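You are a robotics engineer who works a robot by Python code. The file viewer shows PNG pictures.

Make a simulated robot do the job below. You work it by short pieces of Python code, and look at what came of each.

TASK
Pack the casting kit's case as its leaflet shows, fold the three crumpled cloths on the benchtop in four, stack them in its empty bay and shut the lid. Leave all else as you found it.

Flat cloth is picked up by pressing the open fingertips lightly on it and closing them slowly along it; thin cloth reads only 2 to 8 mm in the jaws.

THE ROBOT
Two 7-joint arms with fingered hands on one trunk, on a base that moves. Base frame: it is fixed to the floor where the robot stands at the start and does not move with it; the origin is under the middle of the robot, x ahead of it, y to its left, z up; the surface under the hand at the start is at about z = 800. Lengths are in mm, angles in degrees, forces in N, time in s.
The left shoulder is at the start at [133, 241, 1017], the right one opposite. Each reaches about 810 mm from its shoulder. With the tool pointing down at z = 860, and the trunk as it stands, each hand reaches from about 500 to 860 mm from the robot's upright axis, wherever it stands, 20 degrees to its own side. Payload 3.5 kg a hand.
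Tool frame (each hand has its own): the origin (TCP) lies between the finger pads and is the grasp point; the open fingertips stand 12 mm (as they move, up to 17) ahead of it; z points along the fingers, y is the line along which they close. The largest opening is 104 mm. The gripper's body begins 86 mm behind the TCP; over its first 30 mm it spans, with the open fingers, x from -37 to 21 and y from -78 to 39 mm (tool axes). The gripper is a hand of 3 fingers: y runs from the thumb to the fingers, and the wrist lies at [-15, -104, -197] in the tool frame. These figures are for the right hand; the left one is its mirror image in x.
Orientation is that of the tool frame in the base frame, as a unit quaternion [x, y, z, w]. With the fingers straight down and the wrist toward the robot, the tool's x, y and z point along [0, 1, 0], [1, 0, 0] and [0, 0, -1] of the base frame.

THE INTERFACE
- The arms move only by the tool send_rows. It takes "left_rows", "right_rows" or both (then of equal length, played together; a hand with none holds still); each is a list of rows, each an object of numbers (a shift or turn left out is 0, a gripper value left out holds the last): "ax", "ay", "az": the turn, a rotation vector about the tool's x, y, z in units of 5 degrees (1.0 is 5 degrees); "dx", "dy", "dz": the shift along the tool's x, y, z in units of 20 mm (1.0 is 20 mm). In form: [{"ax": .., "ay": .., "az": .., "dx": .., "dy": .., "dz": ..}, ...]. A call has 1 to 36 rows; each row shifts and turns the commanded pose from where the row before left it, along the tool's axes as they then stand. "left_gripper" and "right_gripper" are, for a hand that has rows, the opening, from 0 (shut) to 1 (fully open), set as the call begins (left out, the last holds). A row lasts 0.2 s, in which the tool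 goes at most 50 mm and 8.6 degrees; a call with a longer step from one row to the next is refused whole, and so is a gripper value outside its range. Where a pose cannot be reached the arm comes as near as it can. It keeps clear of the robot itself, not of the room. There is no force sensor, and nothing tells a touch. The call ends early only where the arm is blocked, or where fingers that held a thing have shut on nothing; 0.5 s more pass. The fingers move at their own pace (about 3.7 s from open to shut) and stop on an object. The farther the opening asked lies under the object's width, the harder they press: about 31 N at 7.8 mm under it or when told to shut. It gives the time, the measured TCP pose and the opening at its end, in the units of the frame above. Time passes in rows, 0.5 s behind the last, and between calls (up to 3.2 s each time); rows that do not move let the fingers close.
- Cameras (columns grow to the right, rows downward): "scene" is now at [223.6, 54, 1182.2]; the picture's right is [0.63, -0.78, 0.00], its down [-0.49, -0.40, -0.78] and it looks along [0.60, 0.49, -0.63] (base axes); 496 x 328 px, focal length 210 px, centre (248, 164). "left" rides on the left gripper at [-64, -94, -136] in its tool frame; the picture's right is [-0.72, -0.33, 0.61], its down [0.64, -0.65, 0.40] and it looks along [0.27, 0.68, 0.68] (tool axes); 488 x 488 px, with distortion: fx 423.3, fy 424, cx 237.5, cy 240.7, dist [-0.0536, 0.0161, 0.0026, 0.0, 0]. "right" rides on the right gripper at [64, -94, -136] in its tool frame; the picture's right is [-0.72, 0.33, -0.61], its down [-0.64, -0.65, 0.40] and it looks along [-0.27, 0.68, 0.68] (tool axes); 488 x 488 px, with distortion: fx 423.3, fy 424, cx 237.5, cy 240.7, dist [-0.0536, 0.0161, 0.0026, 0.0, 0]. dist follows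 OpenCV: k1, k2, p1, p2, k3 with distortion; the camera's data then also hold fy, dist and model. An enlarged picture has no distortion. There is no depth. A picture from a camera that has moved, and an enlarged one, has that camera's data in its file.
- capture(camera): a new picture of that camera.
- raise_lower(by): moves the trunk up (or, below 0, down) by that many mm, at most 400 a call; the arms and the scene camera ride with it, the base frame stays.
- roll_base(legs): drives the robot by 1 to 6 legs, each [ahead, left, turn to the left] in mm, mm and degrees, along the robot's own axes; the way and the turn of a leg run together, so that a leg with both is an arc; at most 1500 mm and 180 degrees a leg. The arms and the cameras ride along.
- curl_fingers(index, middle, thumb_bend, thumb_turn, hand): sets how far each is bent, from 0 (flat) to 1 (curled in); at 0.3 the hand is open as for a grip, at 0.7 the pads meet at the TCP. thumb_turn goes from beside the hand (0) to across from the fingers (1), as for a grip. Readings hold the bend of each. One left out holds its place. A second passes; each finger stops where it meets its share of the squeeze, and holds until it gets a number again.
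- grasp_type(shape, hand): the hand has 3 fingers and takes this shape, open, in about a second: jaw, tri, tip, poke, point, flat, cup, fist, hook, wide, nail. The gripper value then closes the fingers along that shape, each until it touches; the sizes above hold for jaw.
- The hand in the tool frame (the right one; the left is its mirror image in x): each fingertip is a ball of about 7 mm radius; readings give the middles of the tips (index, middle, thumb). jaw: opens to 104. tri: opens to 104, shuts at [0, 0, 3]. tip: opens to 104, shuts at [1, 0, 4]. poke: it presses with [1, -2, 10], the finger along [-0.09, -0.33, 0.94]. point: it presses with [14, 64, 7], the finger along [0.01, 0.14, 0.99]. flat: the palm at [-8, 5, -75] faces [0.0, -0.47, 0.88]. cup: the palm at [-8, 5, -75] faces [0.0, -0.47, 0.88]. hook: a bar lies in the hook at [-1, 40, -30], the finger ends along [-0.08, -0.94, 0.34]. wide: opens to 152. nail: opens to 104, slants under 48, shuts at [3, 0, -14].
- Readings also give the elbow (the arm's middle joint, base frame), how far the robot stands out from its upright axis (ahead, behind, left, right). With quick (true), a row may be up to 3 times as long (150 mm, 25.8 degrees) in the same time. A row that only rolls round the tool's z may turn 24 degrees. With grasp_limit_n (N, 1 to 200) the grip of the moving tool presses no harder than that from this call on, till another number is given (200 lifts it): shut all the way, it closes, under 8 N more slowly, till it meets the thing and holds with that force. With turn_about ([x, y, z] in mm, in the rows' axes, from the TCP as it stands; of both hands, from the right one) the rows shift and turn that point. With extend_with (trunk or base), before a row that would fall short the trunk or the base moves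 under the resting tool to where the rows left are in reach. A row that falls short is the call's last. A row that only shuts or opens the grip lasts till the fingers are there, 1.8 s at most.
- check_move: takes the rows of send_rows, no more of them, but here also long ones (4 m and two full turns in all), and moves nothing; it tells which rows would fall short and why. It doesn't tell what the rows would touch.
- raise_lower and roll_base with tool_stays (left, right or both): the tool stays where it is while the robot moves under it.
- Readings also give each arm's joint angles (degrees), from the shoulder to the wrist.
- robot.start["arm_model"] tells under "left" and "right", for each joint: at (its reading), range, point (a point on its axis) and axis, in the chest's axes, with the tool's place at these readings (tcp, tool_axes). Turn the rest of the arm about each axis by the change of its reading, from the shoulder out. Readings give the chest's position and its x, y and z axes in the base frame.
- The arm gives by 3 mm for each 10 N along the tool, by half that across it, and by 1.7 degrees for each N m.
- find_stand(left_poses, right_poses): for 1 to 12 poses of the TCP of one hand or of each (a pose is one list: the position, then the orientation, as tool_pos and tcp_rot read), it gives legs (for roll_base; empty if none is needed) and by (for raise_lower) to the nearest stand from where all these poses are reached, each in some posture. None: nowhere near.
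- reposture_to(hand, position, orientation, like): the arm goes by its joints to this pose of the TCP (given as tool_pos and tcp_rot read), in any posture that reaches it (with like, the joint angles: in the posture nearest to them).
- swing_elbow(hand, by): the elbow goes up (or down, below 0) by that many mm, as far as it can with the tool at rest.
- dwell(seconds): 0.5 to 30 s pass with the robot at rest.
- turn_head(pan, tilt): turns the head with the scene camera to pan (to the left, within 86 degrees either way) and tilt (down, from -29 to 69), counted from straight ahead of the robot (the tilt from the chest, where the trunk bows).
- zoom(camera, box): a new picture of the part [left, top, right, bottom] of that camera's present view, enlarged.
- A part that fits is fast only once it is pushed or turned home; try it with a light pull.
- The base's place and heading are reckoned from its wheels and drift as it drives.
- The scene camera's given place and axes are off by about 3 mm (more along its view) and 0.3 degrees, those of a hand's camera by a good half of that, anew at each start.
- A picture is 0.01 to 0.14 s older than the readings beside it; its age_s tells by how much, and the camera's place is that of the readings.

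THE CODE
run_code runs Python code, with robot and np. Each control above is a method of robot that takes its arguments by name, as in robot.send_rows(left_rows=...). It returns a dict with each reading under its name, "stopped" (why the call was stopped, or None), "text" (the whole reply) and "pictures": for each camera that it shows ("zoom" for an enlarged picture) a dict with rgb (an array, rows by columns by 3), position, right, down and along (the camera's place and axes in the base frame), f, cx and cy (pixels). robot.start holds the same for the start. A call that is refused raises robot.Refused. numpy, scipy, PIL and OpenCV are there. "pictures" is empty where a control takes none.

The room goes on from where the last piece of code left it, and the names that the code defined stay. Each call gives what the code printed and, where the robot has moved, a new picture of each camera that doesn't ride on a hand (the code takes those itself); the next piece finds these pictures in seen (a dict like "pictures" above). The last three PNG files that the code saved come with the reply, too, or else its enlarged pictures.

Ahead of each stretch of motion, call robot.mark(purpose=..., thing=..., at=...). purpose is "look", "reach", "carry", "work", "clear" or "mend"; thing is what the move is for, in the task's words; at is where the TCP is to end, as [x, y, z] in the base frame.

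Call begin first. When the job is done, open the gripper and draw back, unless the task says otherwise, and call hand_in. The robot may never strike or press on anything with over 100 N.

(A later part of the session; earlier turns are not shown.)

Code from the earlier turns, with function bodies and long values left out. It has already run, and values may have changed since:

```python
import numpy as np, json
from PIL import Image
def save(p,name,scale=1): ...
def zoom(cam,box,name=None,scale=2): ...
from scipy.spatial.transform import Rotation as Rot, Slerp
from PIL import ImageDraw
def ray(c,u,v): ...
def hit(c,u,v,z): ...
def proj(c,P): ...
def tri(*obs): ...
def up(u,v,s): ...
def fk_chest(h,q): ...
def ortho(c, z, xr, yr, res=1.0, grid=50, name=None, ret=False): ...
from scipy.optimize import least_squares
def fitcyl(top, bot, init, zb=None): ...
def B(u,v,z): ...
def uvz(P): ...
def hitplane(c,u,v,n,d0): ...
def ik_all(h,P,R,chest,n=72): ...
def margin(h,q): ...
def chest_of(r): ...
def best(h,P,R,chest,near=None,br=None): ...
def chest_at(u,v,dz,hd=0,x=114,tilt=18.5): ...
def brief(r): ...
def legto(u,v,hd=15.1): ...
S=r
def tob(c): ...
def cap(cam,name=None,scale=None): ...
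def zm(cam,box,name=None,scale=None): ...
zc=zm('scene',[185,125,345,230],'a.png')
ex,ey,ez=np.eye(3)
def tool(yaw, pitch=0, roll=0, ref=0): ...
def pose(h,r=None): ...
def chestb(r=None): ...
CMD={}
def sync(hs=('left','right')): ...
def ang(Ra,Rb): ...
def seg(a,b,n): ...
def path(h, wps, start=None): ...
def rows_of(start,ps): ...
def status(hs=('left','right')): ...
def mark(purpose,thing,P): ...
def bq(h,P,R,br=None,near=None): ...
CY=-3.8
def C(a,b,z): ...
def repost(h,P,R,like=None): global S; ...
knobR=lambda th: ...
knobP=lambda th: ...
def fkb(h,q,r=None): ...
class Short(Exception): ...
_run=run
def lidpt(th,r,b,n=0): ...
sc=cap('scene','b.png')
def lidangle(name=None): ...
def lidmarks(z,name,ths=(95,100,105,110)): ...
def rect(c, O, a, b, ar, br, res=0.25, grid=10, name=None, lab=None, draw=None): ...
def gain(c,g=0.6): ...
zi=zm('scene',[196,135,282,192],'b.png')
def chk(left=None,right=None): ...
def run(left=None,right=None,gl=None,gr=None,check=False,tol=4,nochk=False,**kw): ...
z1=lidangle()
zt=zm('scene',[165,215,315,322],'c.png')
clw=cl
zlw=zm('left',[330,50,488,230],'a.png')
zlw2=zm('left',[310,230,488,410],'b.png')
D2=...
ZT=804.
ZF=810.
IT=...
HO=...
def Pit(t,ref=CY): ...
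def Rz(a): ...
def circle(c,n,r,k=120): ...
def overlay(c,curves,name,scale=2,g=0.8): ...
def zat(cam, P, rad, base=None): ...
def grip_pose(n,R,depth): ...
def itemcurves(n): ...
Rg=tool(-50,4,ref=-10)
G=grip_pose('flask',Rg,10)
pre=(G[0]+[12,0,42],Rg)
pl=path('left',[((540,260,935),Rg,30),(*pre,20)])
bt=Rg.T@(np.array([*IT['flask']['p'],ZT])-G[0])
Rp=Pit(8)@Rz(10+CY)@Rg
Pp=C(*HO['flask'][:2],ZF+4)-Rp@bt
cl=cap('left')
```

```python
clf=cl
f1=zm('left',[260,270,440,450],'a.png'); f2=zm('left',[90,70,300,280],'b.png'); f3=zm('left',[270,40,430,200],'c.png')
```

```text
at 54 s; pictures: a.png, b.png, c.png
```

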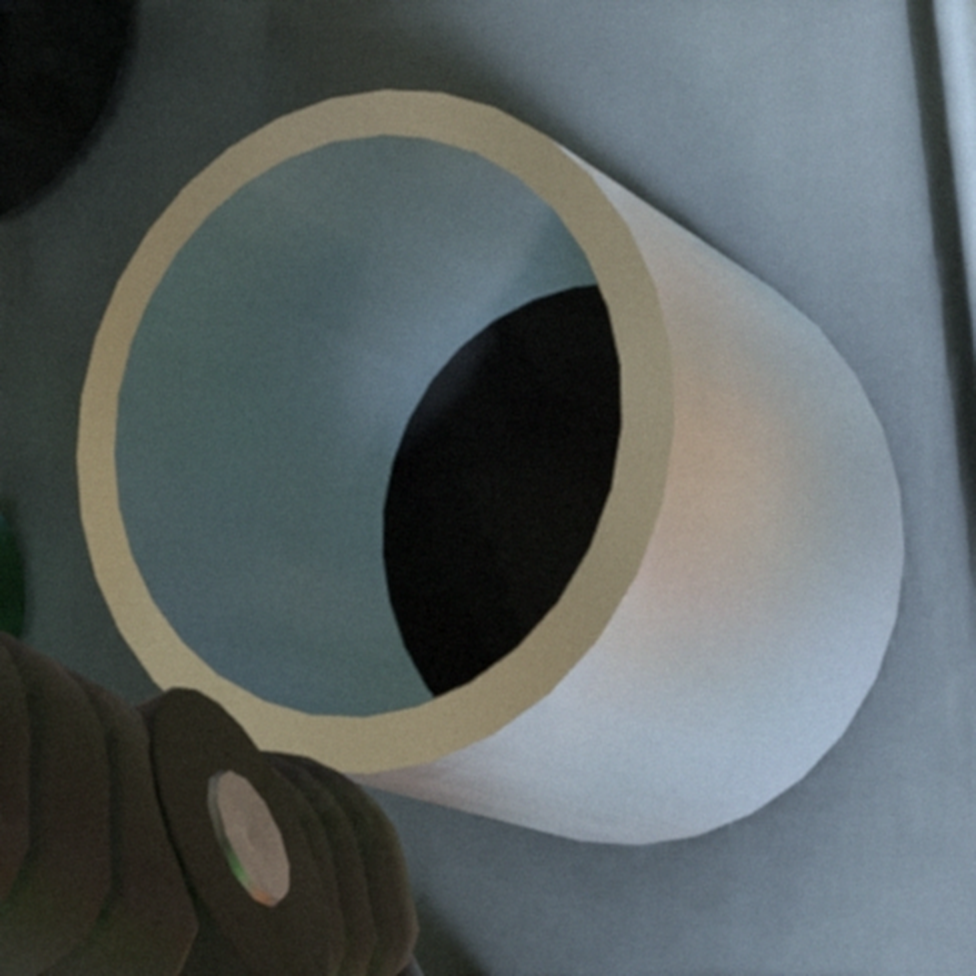

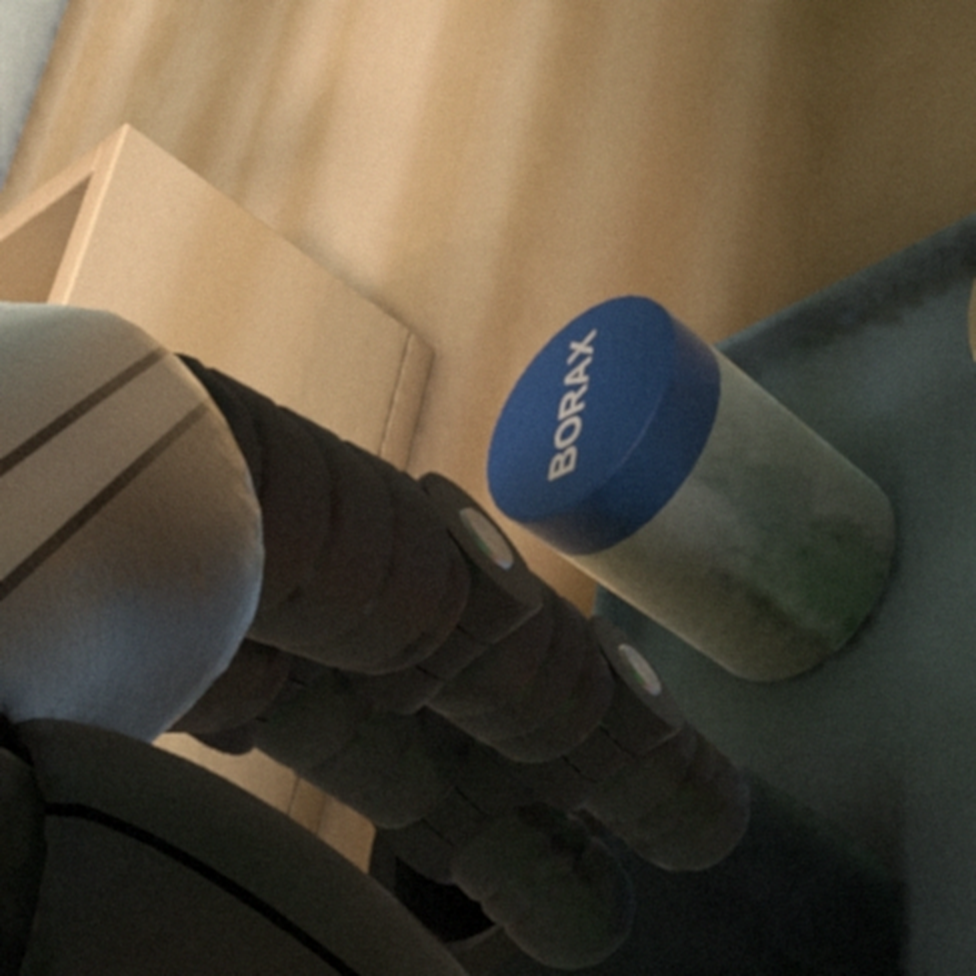

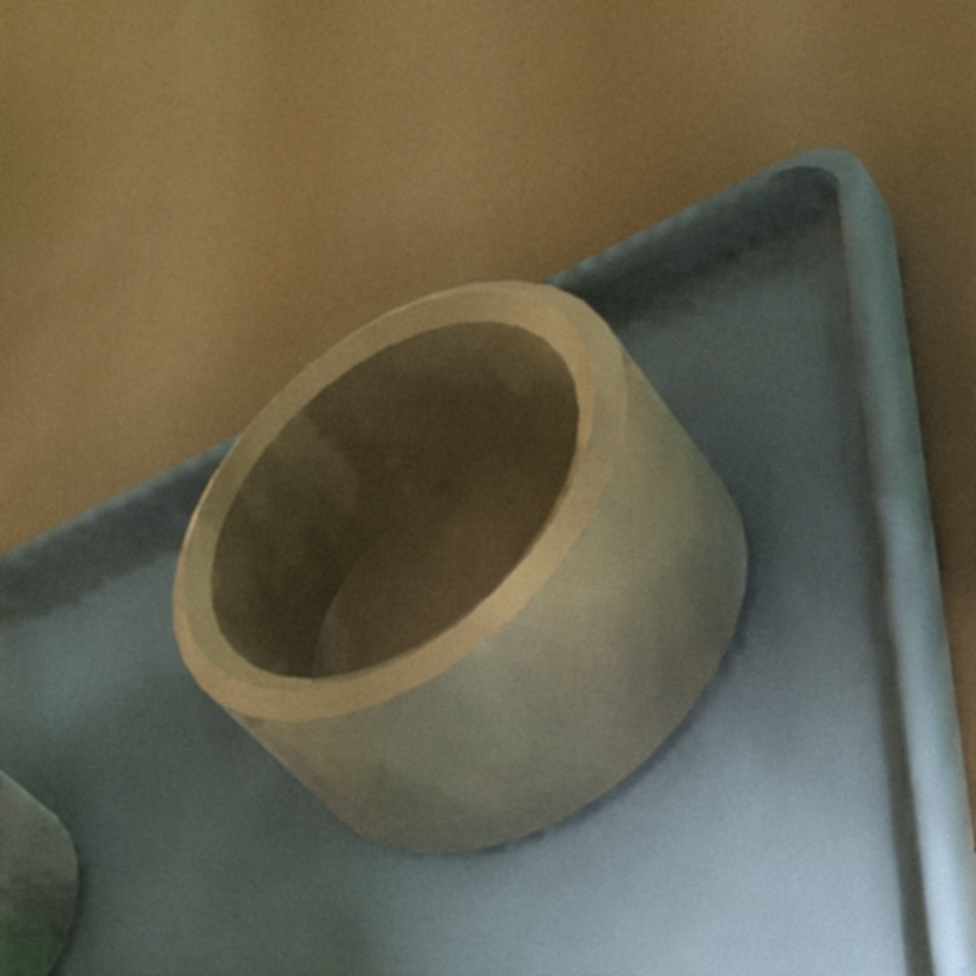

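```python
def corr(c,x):
    # x: shift (mm) and turn (deg) in the camera's own axes
    M=np.stack([c['right'],c['down'],c['along']],1); c=dict(c)
    c['position']=c['position']+M@x[:3]; M2=M@Rot.from_rotvec(np.radians(x[3:])).as_matrix()
    c['right'],c['down'],c['along']=M2.T; return c
OBS=[]  # (cam name, picture, scale, item, 'top'/'bot', points)
for n,(t,b,i) in D2.items():
    OBS.append(('scene',zt,3,n,'top',t[0][2])); OBS.append(('scene',zt,3,n,'bot',b[0][2]))
OBS+=[('left',f1,2,'flask','top',[(77,455),(390,89),(675,395),(360,775),(180,193),(575,158),(550,692),(120,630)]),('left',f1,2,'flask','bot',[(904,540),(640,845),(805,775),(850,365),(885,655)]),
('left',f2,2,'borax','top',[(487,470),(630,295),(560,332),(668,330),(520,520)]),('left',f2,2,'borax','bot',[(896,530),(765,683),(850,640)]),
('left',f3,2,'dish','top',[(173,605),(505,281),(627,390),(295,722),(330,350),(510,620)]),('left',f3,2,'dish','bot',[(747,560),(440,853),(650,762)]),
('left',zlw,2,'borax','top',[(425,225),(600,83),(680,140),(515,285),(490,122)]),('left',zlw,2,'borax','bot',[(765,360),(715,442),(645,475)]),
('left',zlw,2,'black','top',[(312,590),(525,409),(635,500),(430,682),(380,462)]),('left',zlw,2,'black','bot',[(565,864),(742,712),(690,815)]),
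('left',zlw2,2,'red','top',[(766,468),(915,338),(915,616),(810,372),(820,578)]),('left',zlw2,2,'green','bot',[(626,150),(525,243),(595,213)]),('left',zlw2,2,'green','top',[(314,40),(345,103),(405,120)]),
('left',zlw2,2,'flask','top',[(858,40),(890,130),(975,196)])]
PTS={'FR':[('left',f2,2,(126,123)),('left',clw,2,(613,17)),('scene',zc,3,(1400,789))],
'FRb':[('left',f2,2,(434,349)),('left',zlw,2,(153,88)),('scene',zc,3,(1322,934))],
'B':[('left',f2,2,(570,474)),('left',zlw,2,(546,245)),('scene',zt,3,(1130,321))],
'Bt':[('left',f2,2,(548,481)),('left',zlw,2,(513,251)),('scene',zt,3,(1131,299))],
'X':[('left',f2,2,(596,329)),('left',zlw,2,(574,110)),('scene',zt,3,(1231,343))],
'm2':[('left',zlw2,2,(191,298)),('scene',zt,3,(585,115))],'m3':[('left',zlw2,2,(361,253)),('scene',zt,3,(595,198))],
'mi1':[('left',zlw2,2,(239,339)),('scene',zt,3,(557,138))],'mi2':[('left',zlw2,2,(327,317)),('scene',zt,3,(559,180))],'mi3':[('left',zlw2,2,(309,824)),('scene',zt,3,(319,171))],'mi4':[('left',zlw2,2,(409,809)),('scene',zt,3,(321,213))],
'm4b':[('left',zlw2,2,(545,908)),('scene',zt,3,(304,281))]}
def BA(OBS,PTS,extra={}):
    names=list(IT); pn=list(PTS); en=list(extra)
    x0=np.concatenate([np.zeros(12),[804.,824.]]+[[*IT[n]['p'],IT[n]['r'],ZT+IT[n]['h']] for n in names]+[tri(*[(c,*up(*uv,s)) for _,c,s,uv in PTS[n]])[0] for n in pn]+[extra[n] for n in en])
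    o1=14;o2=o1+4*len(names);o3=o2+3*len(pn)
    def res(x):
        X={'left':x[:6],'scene':x[6:12]}; out=[x[:3]/1.7,x[3:6]/.17,x[6:9]/np.array([3,3,4.5]),x[9:12]/.3]
        for cam,c,s,n,k,pts in OBS:
            cc=corr(c,X[cam])
            if k=='hole': p=x[o3+3*en.index(n):][:3]; z=x[13]
            else: p=x[o1+4*names.index(n):][:4]; z=p[3] if k=='top' else x[12]
            out.append([(np.hypot(*(hit(cc,*up(u,v,s),z)[:2]-p[:2]))-p[2])/(.5 if k=='top' else .7) for u,v in pts])
        for i,n in enumerate(pn):
            P=x[o2+3*i:][:3]
            for cam,c,s,uv in PTS[n]:
                cc=corr(c,X[cam]); d=(P-cc['position'])@cc['along']; out.append((proj(cc,P)-up(*uv,s))*d/cc['f']/.5)
        out.append([(x[13]-824)/10]); 
        return np.concatenate([np.ravel(o) for o in out])
    r=least_squares(res,x0,loss='soft_l1',x_scale='jac'); x=r.x; sd=np.sqrt(np.diag(np.linalg.pinv(r.jac.T@r.jac)))
    print('left',x[:6],sd[:6],'\nscene',x[6:12],sd[6:12],'\ntray z',x[12].round(1),sd[12].round(1),'inlay z',x[13].round(1),sd[13].round(1),'rms',np.sqrt((r.fun**2).mean()).round(2))
    its={n:x[o1+4*i:][:4] for i,n in enumerate(names)}; pp={n:x[o2+3*i:][:3] for i,n in enumerate(pn)}; ee={n:x[o3+3*i:][:3] for i,n in enumerate(en)}
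    for d in(its,pp,ee): print(d)
    return x,its,pp,ee
xb,its,pp,_=BA(OBS,PTS)
```

```text
left [-0.4   0.58  0.23  0.03  0.05 -0.05] [1.41 1.46 1.48 0.15 0.12 0.12] 
scene [-1.09  0.81 -0.9  -0.21 -0.05  0.26] [2.27 2.2  2.18 0.2  0.2  0.16] 
tray z 804.8 1.8 inlay z 824.0 10.0 rms 0.56
{'flask': array([496.37, 235.26,  28.13, 849.77]), 'black': array([577.5 , 169.48,  23.81, 865.64]), 'borax': array([578.46,  96.28,  19.95, 859.28]), 'dish': array([498.1 ,  88.3 ,  26.95, 833.32]), 'red': array([511.66, 295.35,  17.  , 848.7 ]), 'green': array([580.67, 240.06,  14.75, 854.99])}
{'FR': array([704.07, -20.92, 887.26]), 'FRb': array([705.52, -21.44, 798.65]), 'B': array([576.53, 109.47, 859.65]), 'Bt': array([581.57, 109.55, 860.26]), 'X': array([576.01,  82.19, 859.57]), 'm2': array([616.9 , 277.45, 833.82]), 'm3': array([592.51, 267.25, 831.46]), 'mi1': array([607.43, 283.42, 834.4 ]), 'mi2': array([594.34, 278.71, 834.62]), 'mi3': array([582.93, 350.55, 833.84]), 'mi4': array([570.86, 345.39, 832.31]), 'm4b': array([560.38, 351.85, 805.84])}
{}
at 54 s; pictures: none, as the robot has not moved
```

```python
CAL={'left':xb[:6],'scene':xb[6:12],'right':np.zeros(6)}; ZT=xb[12]
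for n,p in its.items(): IT[n]=dict(p=tuple(p[:2]),r=p[2],h=p[3]-ZT)
def fix(c,cam): d=corr(c,CAL[cam]); d['raw']=c; d['cam']=cam; return d
def cap(cam,name=None,scale=None):
    c=fix(tob(robot.capture(camera=cam)['pictures'][cam]),cam)
    if name: save(c,name,scale or (3 if cam=='scene' else 2))
    return c
def zm(cam,box,name=None,scale=None):
    c=fix(tob(robot.zoom(camera=cam,box=[float(b) for b in box])['pictures']['zoom']),cam)
    if name: save(c,name,scale or (3 if cam=='scene' else 2))
    return c
HPIX={'black':[(404,440),(530,345),(634,420),(510,506)],'flask':[(682,495),(830,395),(951,490),(812,590)],'borax':[(1019,545),(1120,473),(1218,548),(1120,618)],'dish':[(286,680),(435,560),(558,660),(412,763)],'red':[(642,728),(738,657),(821,725),(728,796)],'green':[(939,790),(1024,726),(1104,788),(1020,853)]}
def fitcirc(P):
    P=np.asarray(P)[:,:2]; A=np.c_[2*P,np.ones(len(P))]; s=np.linalg.lstsq(A,(P**2).sum(1),rcond=None)[0]; return np.array([s[0],s[1],np.sqrt(s[2]+s[0]**2+s[1]**2)])
ZI=822.;ZF=808.
HB={n:fitcirc([hit(fix(zi,'scene'),*up(*a,3),ZI) for a in p]) for n,p in HPIX.items()}; print(HB)
G=grip_pose('flask',Rg,9)
run(path('left',[(G[0]+[2,0,18],Rg,15),(*G,10)]))
run([CMD['left']]*2,gl=0,grasp_limit_n=18); print(S['left_fingertips'])
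def held(n):
    P,R=pose('left'); return R.T@(np.array([*IT[n]['p'],ZT])-P),R.T@ez
bt,at=held('flask'); print(bt,at)
def heldcurves(n,bt,at):
    P,R=pose('left'); it=IT[n]; return [(circle(P+R@(bt+at*it['h']),R@at,it['r']),'red'),(circle(P+R@bt,R@at,it['r']),'yellow')]
def holecurve(n): return [(circle([*HB[n][:2],ZI],ez,HB[n][2]),'cyan')]
Rp=Pit(8)@Rz(10+CY)@Rg; Pp=np.array([*HB['flask'][:2],ZI])-Rp@bt
assert S['left_opening']>45
mark('carry','flask',Pp+[0,0,-10])
run(path('left',[(G[0]+[8,0,30],Rg,15),(G[0]+[45,5,82],Rg,25),((660,255,955),tool(-54,8),35),((790,270,955),Rp,35),(Pp+[-15,0,62],Rp,30),(Pp+[0,0,22],Rp,20)]))
cl=cap('left'); overlay(cl,heldcurves('flask',bt,at)+sum([holecurve(n) for n in HB],[]),'a.png')
zs=zm('scene',[196,135,282,192]); overlay(zs,heldcurves('flask',bt,at)+sum([holecurve(n) for n in HB],[]),'b.png',3)
```

```text
{'black': array([895.23, 349.02,  25.56]), 'flask': array([888.41, 279.84,  29.6 ]), 'borax': array([885.46, 212.89,  21.45]), 'dish': array([823.41, 349.13,  28.36]), 'red': array([818.63, 281.78,  18.56]), 'green': array([814.06, 220.72,  16.62])}
left at [495.1 233.7 843.2] err [ 0.3 -0.8 -1. ] 0.2 open 76.1 q [39, 56, -78, 139, 24, -53, 25]
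left at [495.3 233.8 844. ] err [ 0.6 -0.7 -0.2] 0.3 open 46.3 q [39, 56, -78, 139, 24, -53, 25]
[[-5.8, 29.7, 3.8], [12.4, 31.7, 3.7], [-0.5, -30.5, 3.5]]
[-0.42 -2.31 39.21] [ 0.05  0.04 -1.  ]
left at [882.3 278.8 882.7] err [ 0.3  0.  -0. ] 0.4 open 45.8 q [69, 23, -63, 50, 83, -44, -44]
at 61 s; pictures: scene, a.png, b.png
```

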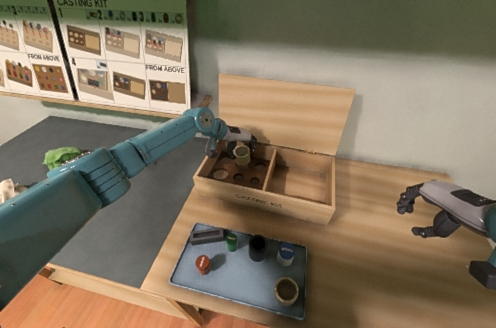

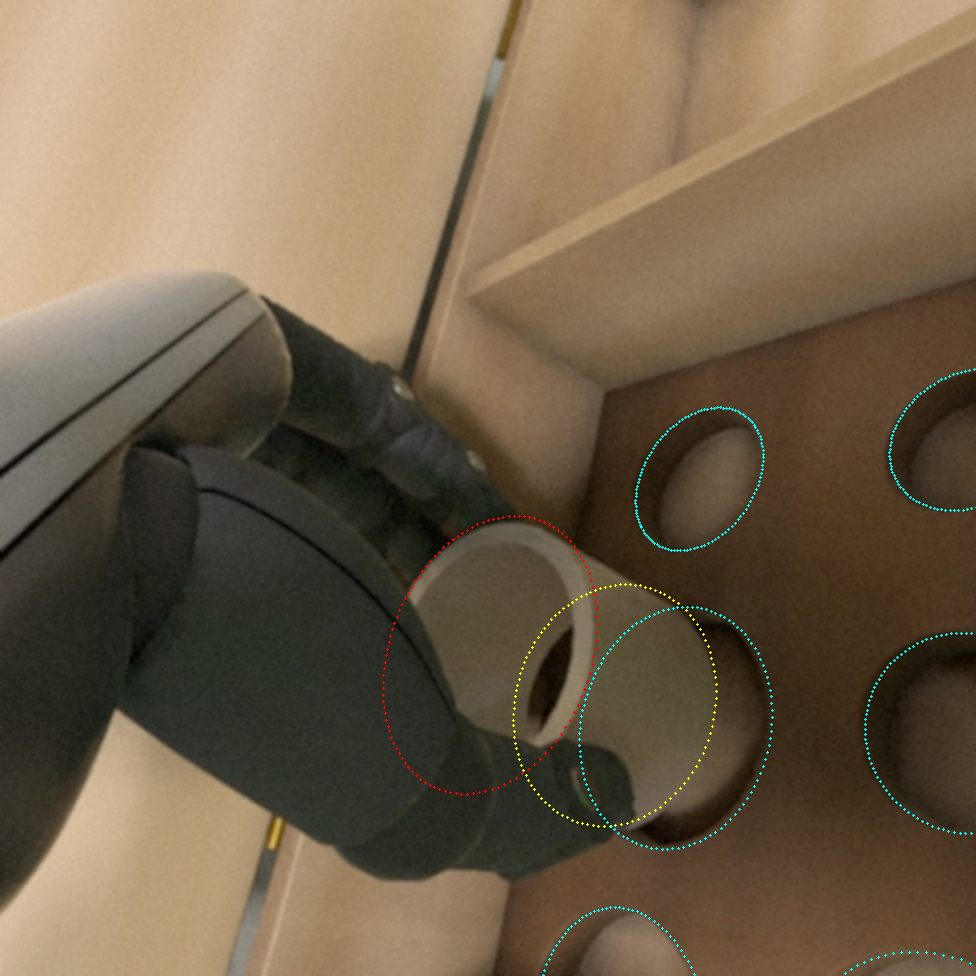

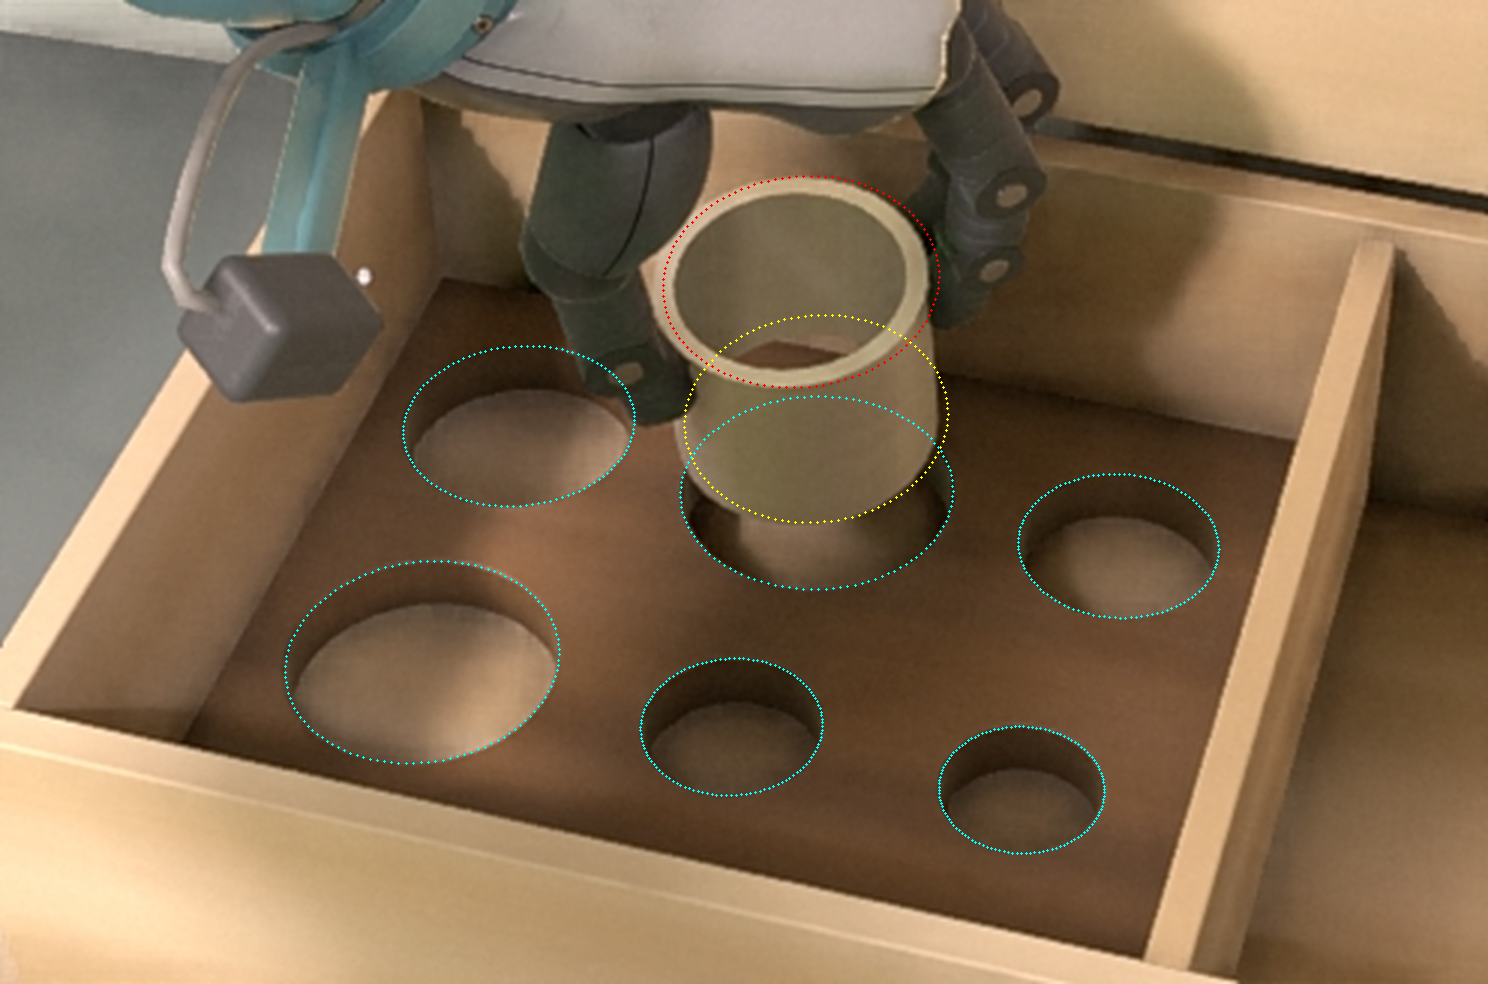

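```python
def shift(P,*obs):
    A=[];b=[]
    for c,s,d in obs:
        J=np.stack([(proj(c,P+e)-proj(c,P))*s for e in np.eye(3)],1); k=np.linalg.norm(J,2); A.append(J/k); b.append(np.array(d)/k)
    A.append([[0,0,.5]]); b.append([0]); A=np.concatenate(A);b=np.concatenate(b); x=np.linalg.lstsq(A,b,rcond=None)[0]; print('shift',x,'res',A@x-b); return x
P,R=pose('left'); Pb=P+R@bt
d=shift(Pb,(zs,3,(-10,-1)),(cl,2,(-1,5)))
bt=bt+R.T@d
def aim(n,bt,Rp,z,off=(0,0)):
    tgt=np.array([HB[n][0]+off[0],HB[n][1]+off[1],z]); P,R=pose('left')
    # allow for the steady difference between told and measured pose
    return tgt-(R@CMD['left'][1].T@Rp)@bt-(P-CMD['left'][0])
Rp2=Pit(6.5)@Rz(10+CY)@Rg
a1=aim('flask',bt,Rp2,ZI+5); a2=aim('flask',bt,Rp2,ZF+3.5,(0.6,0))
run(path('left',[(a1,Rp2,8),(a2,Rp2,4)]))
cl=cap('left'); overlay(cl,heldcurves('flask',bt,at)+holecurve('flask'),'a.png')
zs=zm('scene',[196,135,282,192]); overlay(zs,heldcurves('flask',bt,at)+holecurve('flask'),'b.png',3)
```

```text
shift [-0.68  1.69  0.63] res [ 0.32 -0.01  0.12  0.33  0.31]
left at [884.3 277.6 850.6] err [0.4 0.4 0.8] 0.6 open 45.8 q [68, 18, -61, 41, 86, -43, -52]
at 63 s; pictures: scene, a.png, b.png
```

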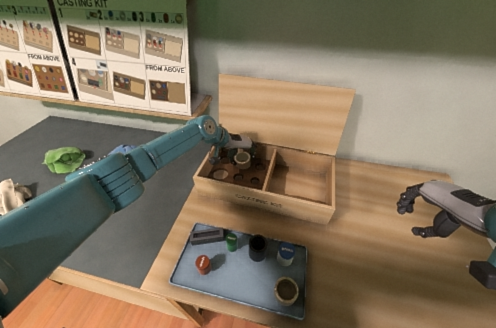

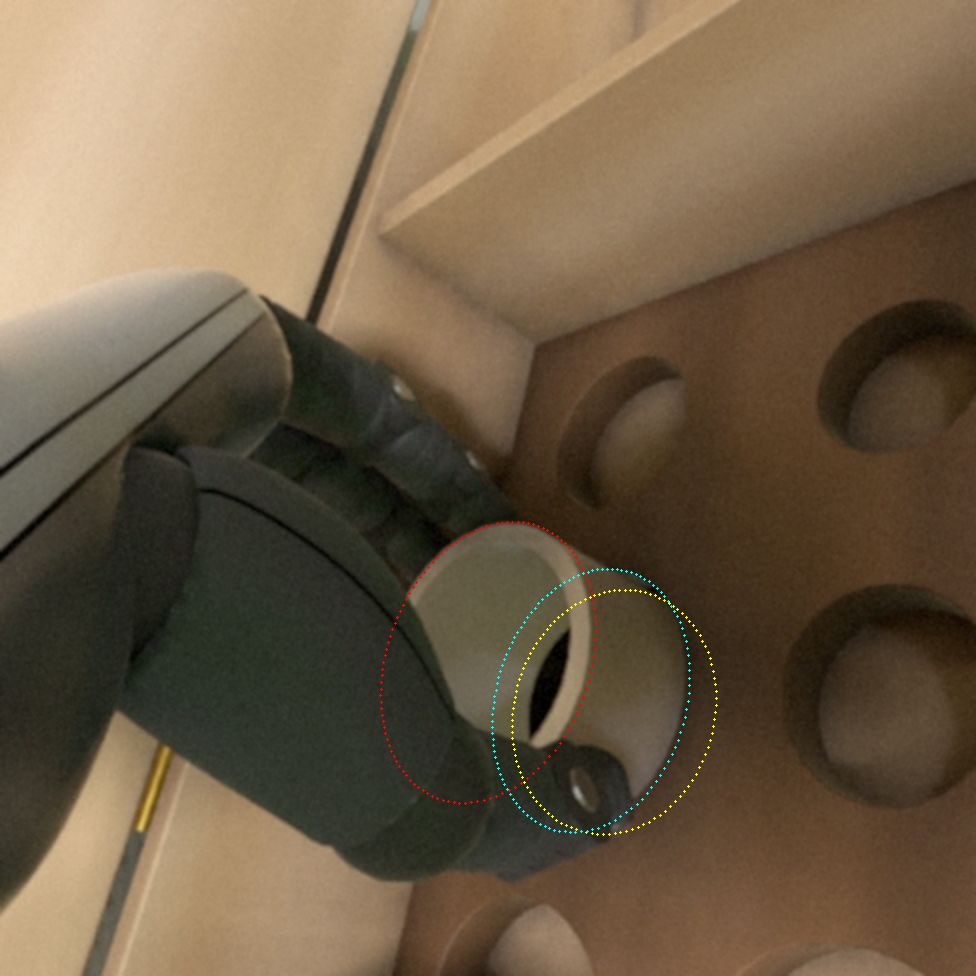

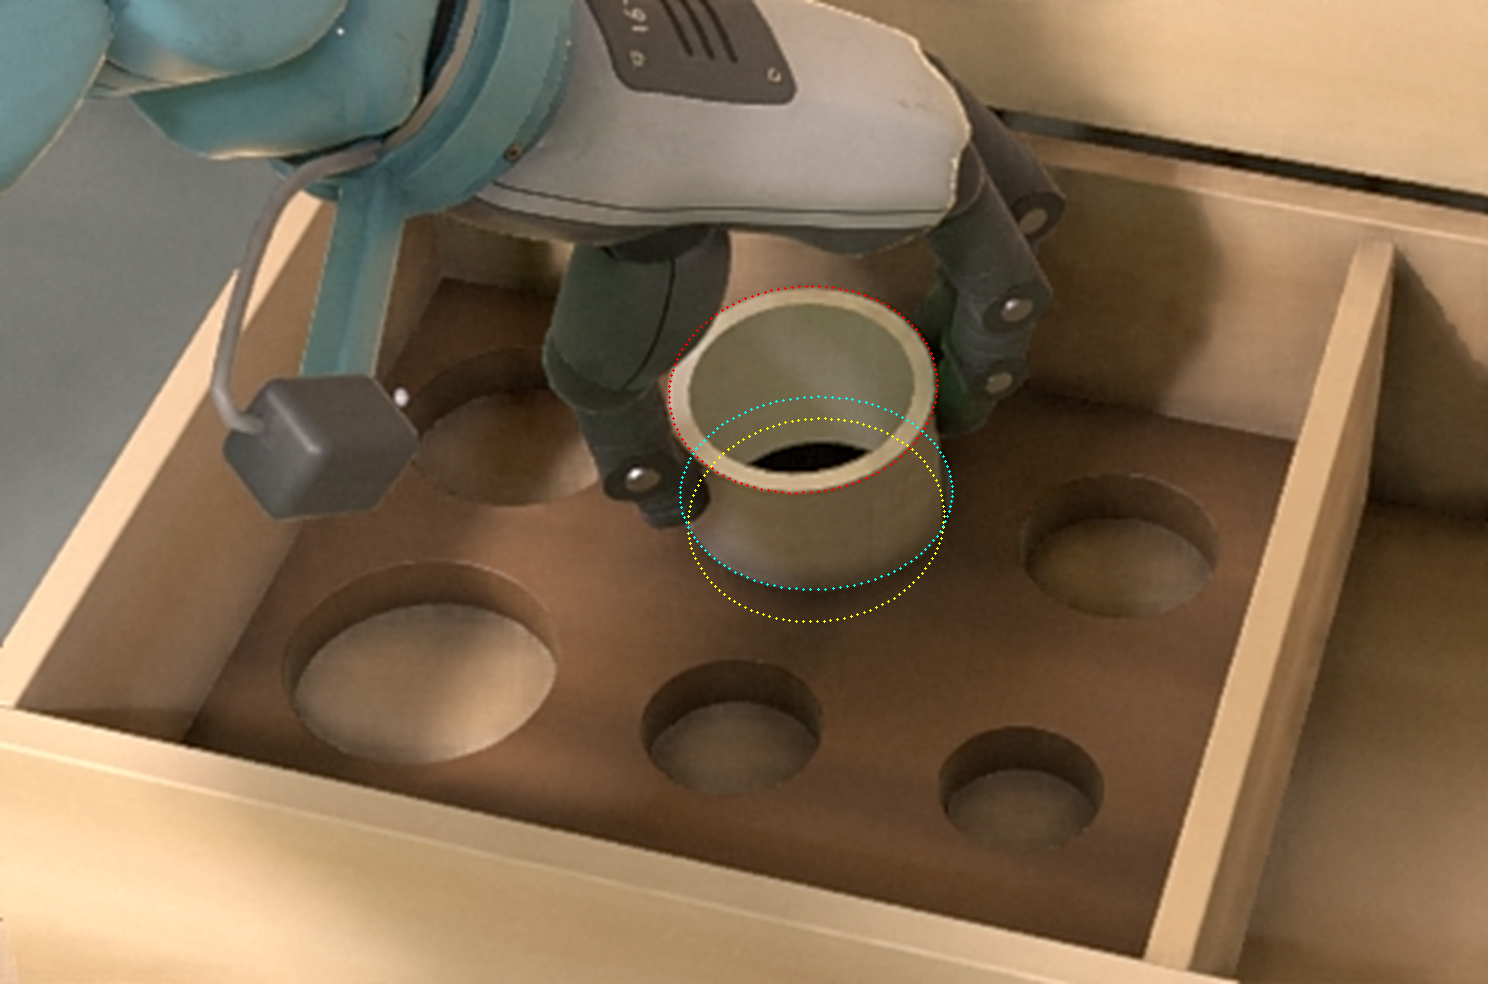

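```python
def release_and_go(op,n,Rg,depth,opn,via,nw=3,back=(0,0)):
    P,R=CMD['left']; G=grip_pose(n,Rg,depth); pre=G[0]+[0,0,40]
    mark('clear',THING,P+[0,0,60])
    run([CMD['left']]*nw+path('left',[(P+[back[0],back[1],22],R,8),(P+[back[0]-12,back[1],75],R,25)]),gl=op,quiet=True)
    mark('reach',NAME[n],G[0])
    run(path('left',via+[(pre,Rg,25)]),gl=opn)
    return G
NAME={'black':'crucible','flask':'flask','borax':'borax jar','dish':'melting dish','red':'bronze jar','green':'pewter jar'}
THING='flask'; REF=-30; Rg=tool(8,8,ref=REF)
G=release_and_go(63,'black',Rg,11,70,[((720,220,945),tool(-35,8),40),((610,175,925),Rg,40)])
cl=cap('left'); overlay(cl,itemcurves('black')+itemcurves('borax'),'a.png')
def incurves(n,z=None): 
    it=IT[n]; return [(circle([*HB[n][:2],ZF+it['h']],ez,it['r']),'red')]
zs=zm('scene',[196,135,282,192]); overlay(zs,incurves('flask'),'b.png',3)
```

```text
left at [576.9 167.8 898.8] err [ 0.5 -0.4  0.7] 0.2 open 69.6 q [48, 33, -78, 135, 8, -86, 66]
at 69 s; pictures: scene, a.png, b.png
```

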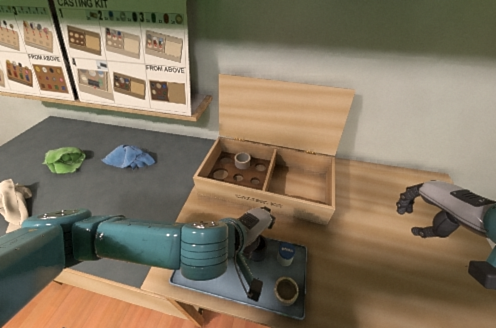

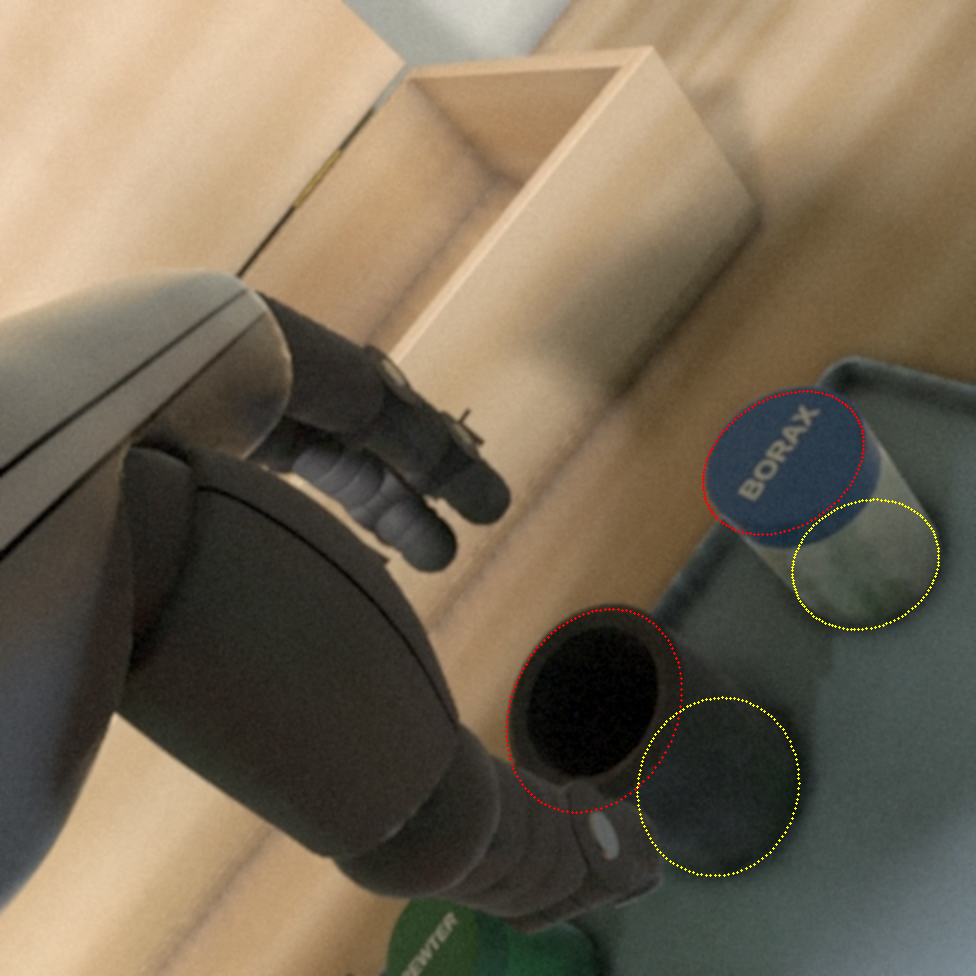

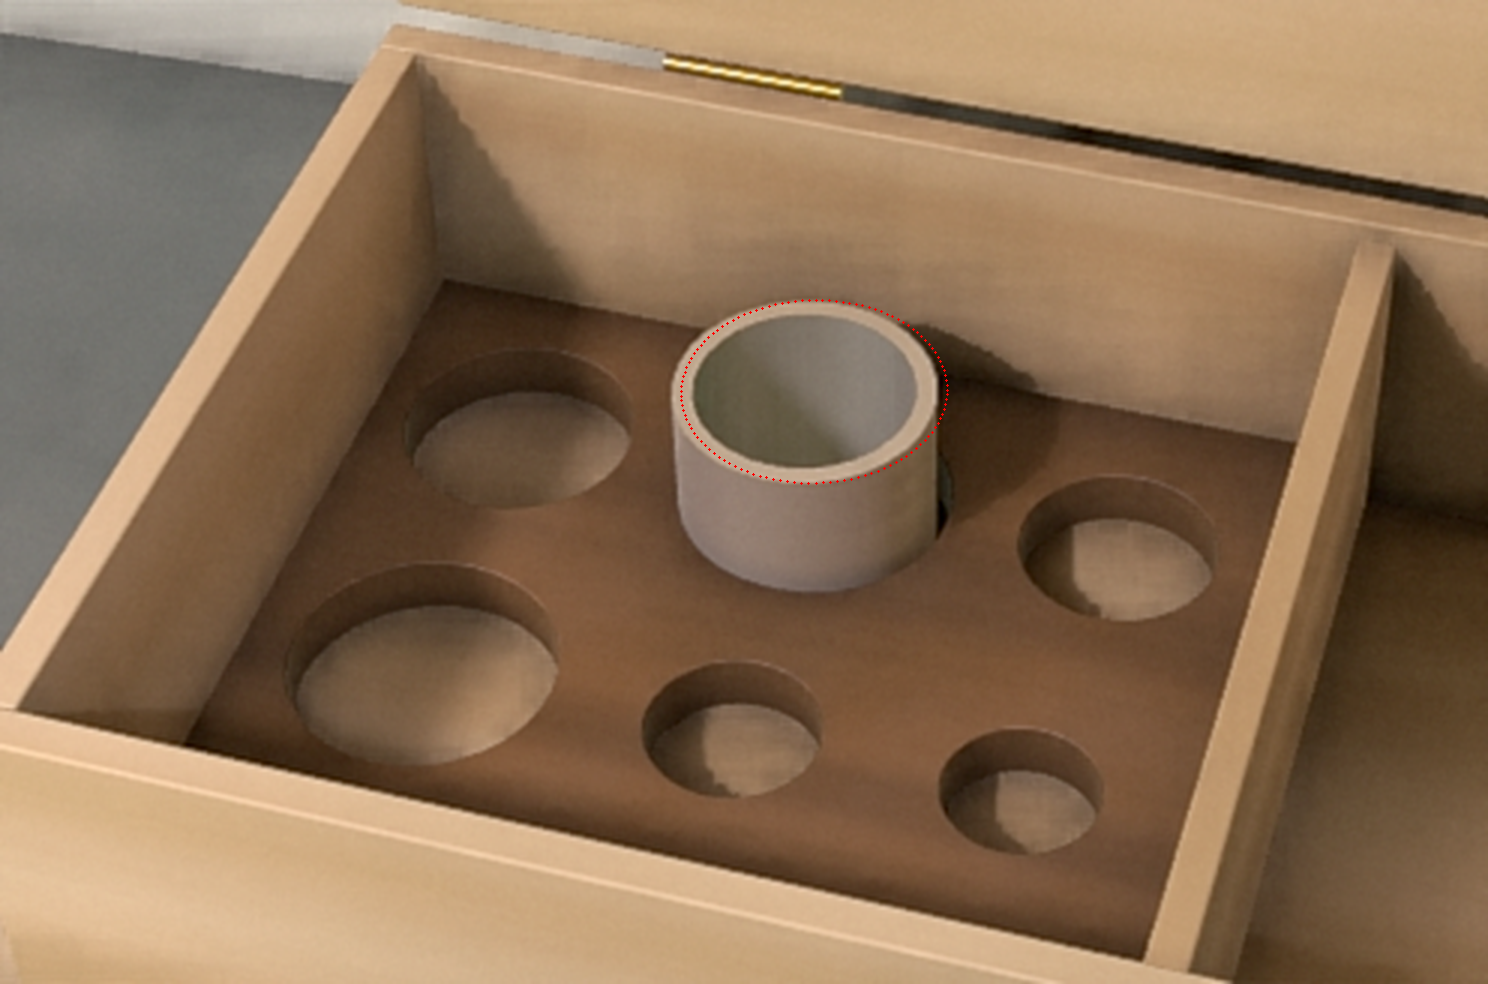

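```python
def grab(n,G,lim=18):
    run(path('left',[(G[0]+[0,0,15],G[1],15),(*G,10)]),quiet=True)
    run([CMD['left']]*2,gl=0,grasp_limit_n=lim); print(S['left_fingertips'])
    bt,at=held(n); print(bt,at); assert S['left_opening']>2*IT[n]['r']-14
    return bt,at
def look(n,box=[196,125,282,182]):
    global cl,zs
    P,R=pose('left')
    cl=zat('left',P+R@bt*0.6,62); overlay(cl,heldcurves(n,bt,at)+holecurve(n),'a.png',g=0.65)
    zs=zm('scene',box); overlay(zs,heldcurves(n,bt,at)+holecurve(n),'b.png',3)
bt,at=grab('black',G)
Rp=Pit(9)@Rz(-REF+CY)@Rg; Pp=np.array([*HB['black'][:2],ZI])-Rp@bt
THING='crucible'; mark('carry',THING,Pp+[0,0,-10])
run(path('left',[(G[0]+[0,0,30],Rg,15),((610,190,945),Rg,30),((690,250,965),Rz(15)@Pit(4)@Rg,35),((810,335,962),Rp,35),(Pp+[-22,0,62],Rp,30),(Pp+[-3,0,20],Rp,20)]))
look('black'); cfull=cap('left','c.png')
```

```text
left at [577.4 167.4 858. ] err [ 1.  -0.9 -0.1] 0.2 open 39.8 q [44, 33, -80, 129, 2, -80, 66]
[[-5.9, 26.6, 4.2], [12.0, 26.2, 4.3], [0.4, -30.5, 2.8]]
[ 2.91 -8.15 52.57] [-0.02  0.14 -0.99]
left at [885.4 347.2 894.8] err [ 0.6 -0.5  0. ] 0.2 open 37.4 q [59, 32, -61, 77, 17, -51, 58]
at 76 s; pictures: scene, a.png, b.png, c.png
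```

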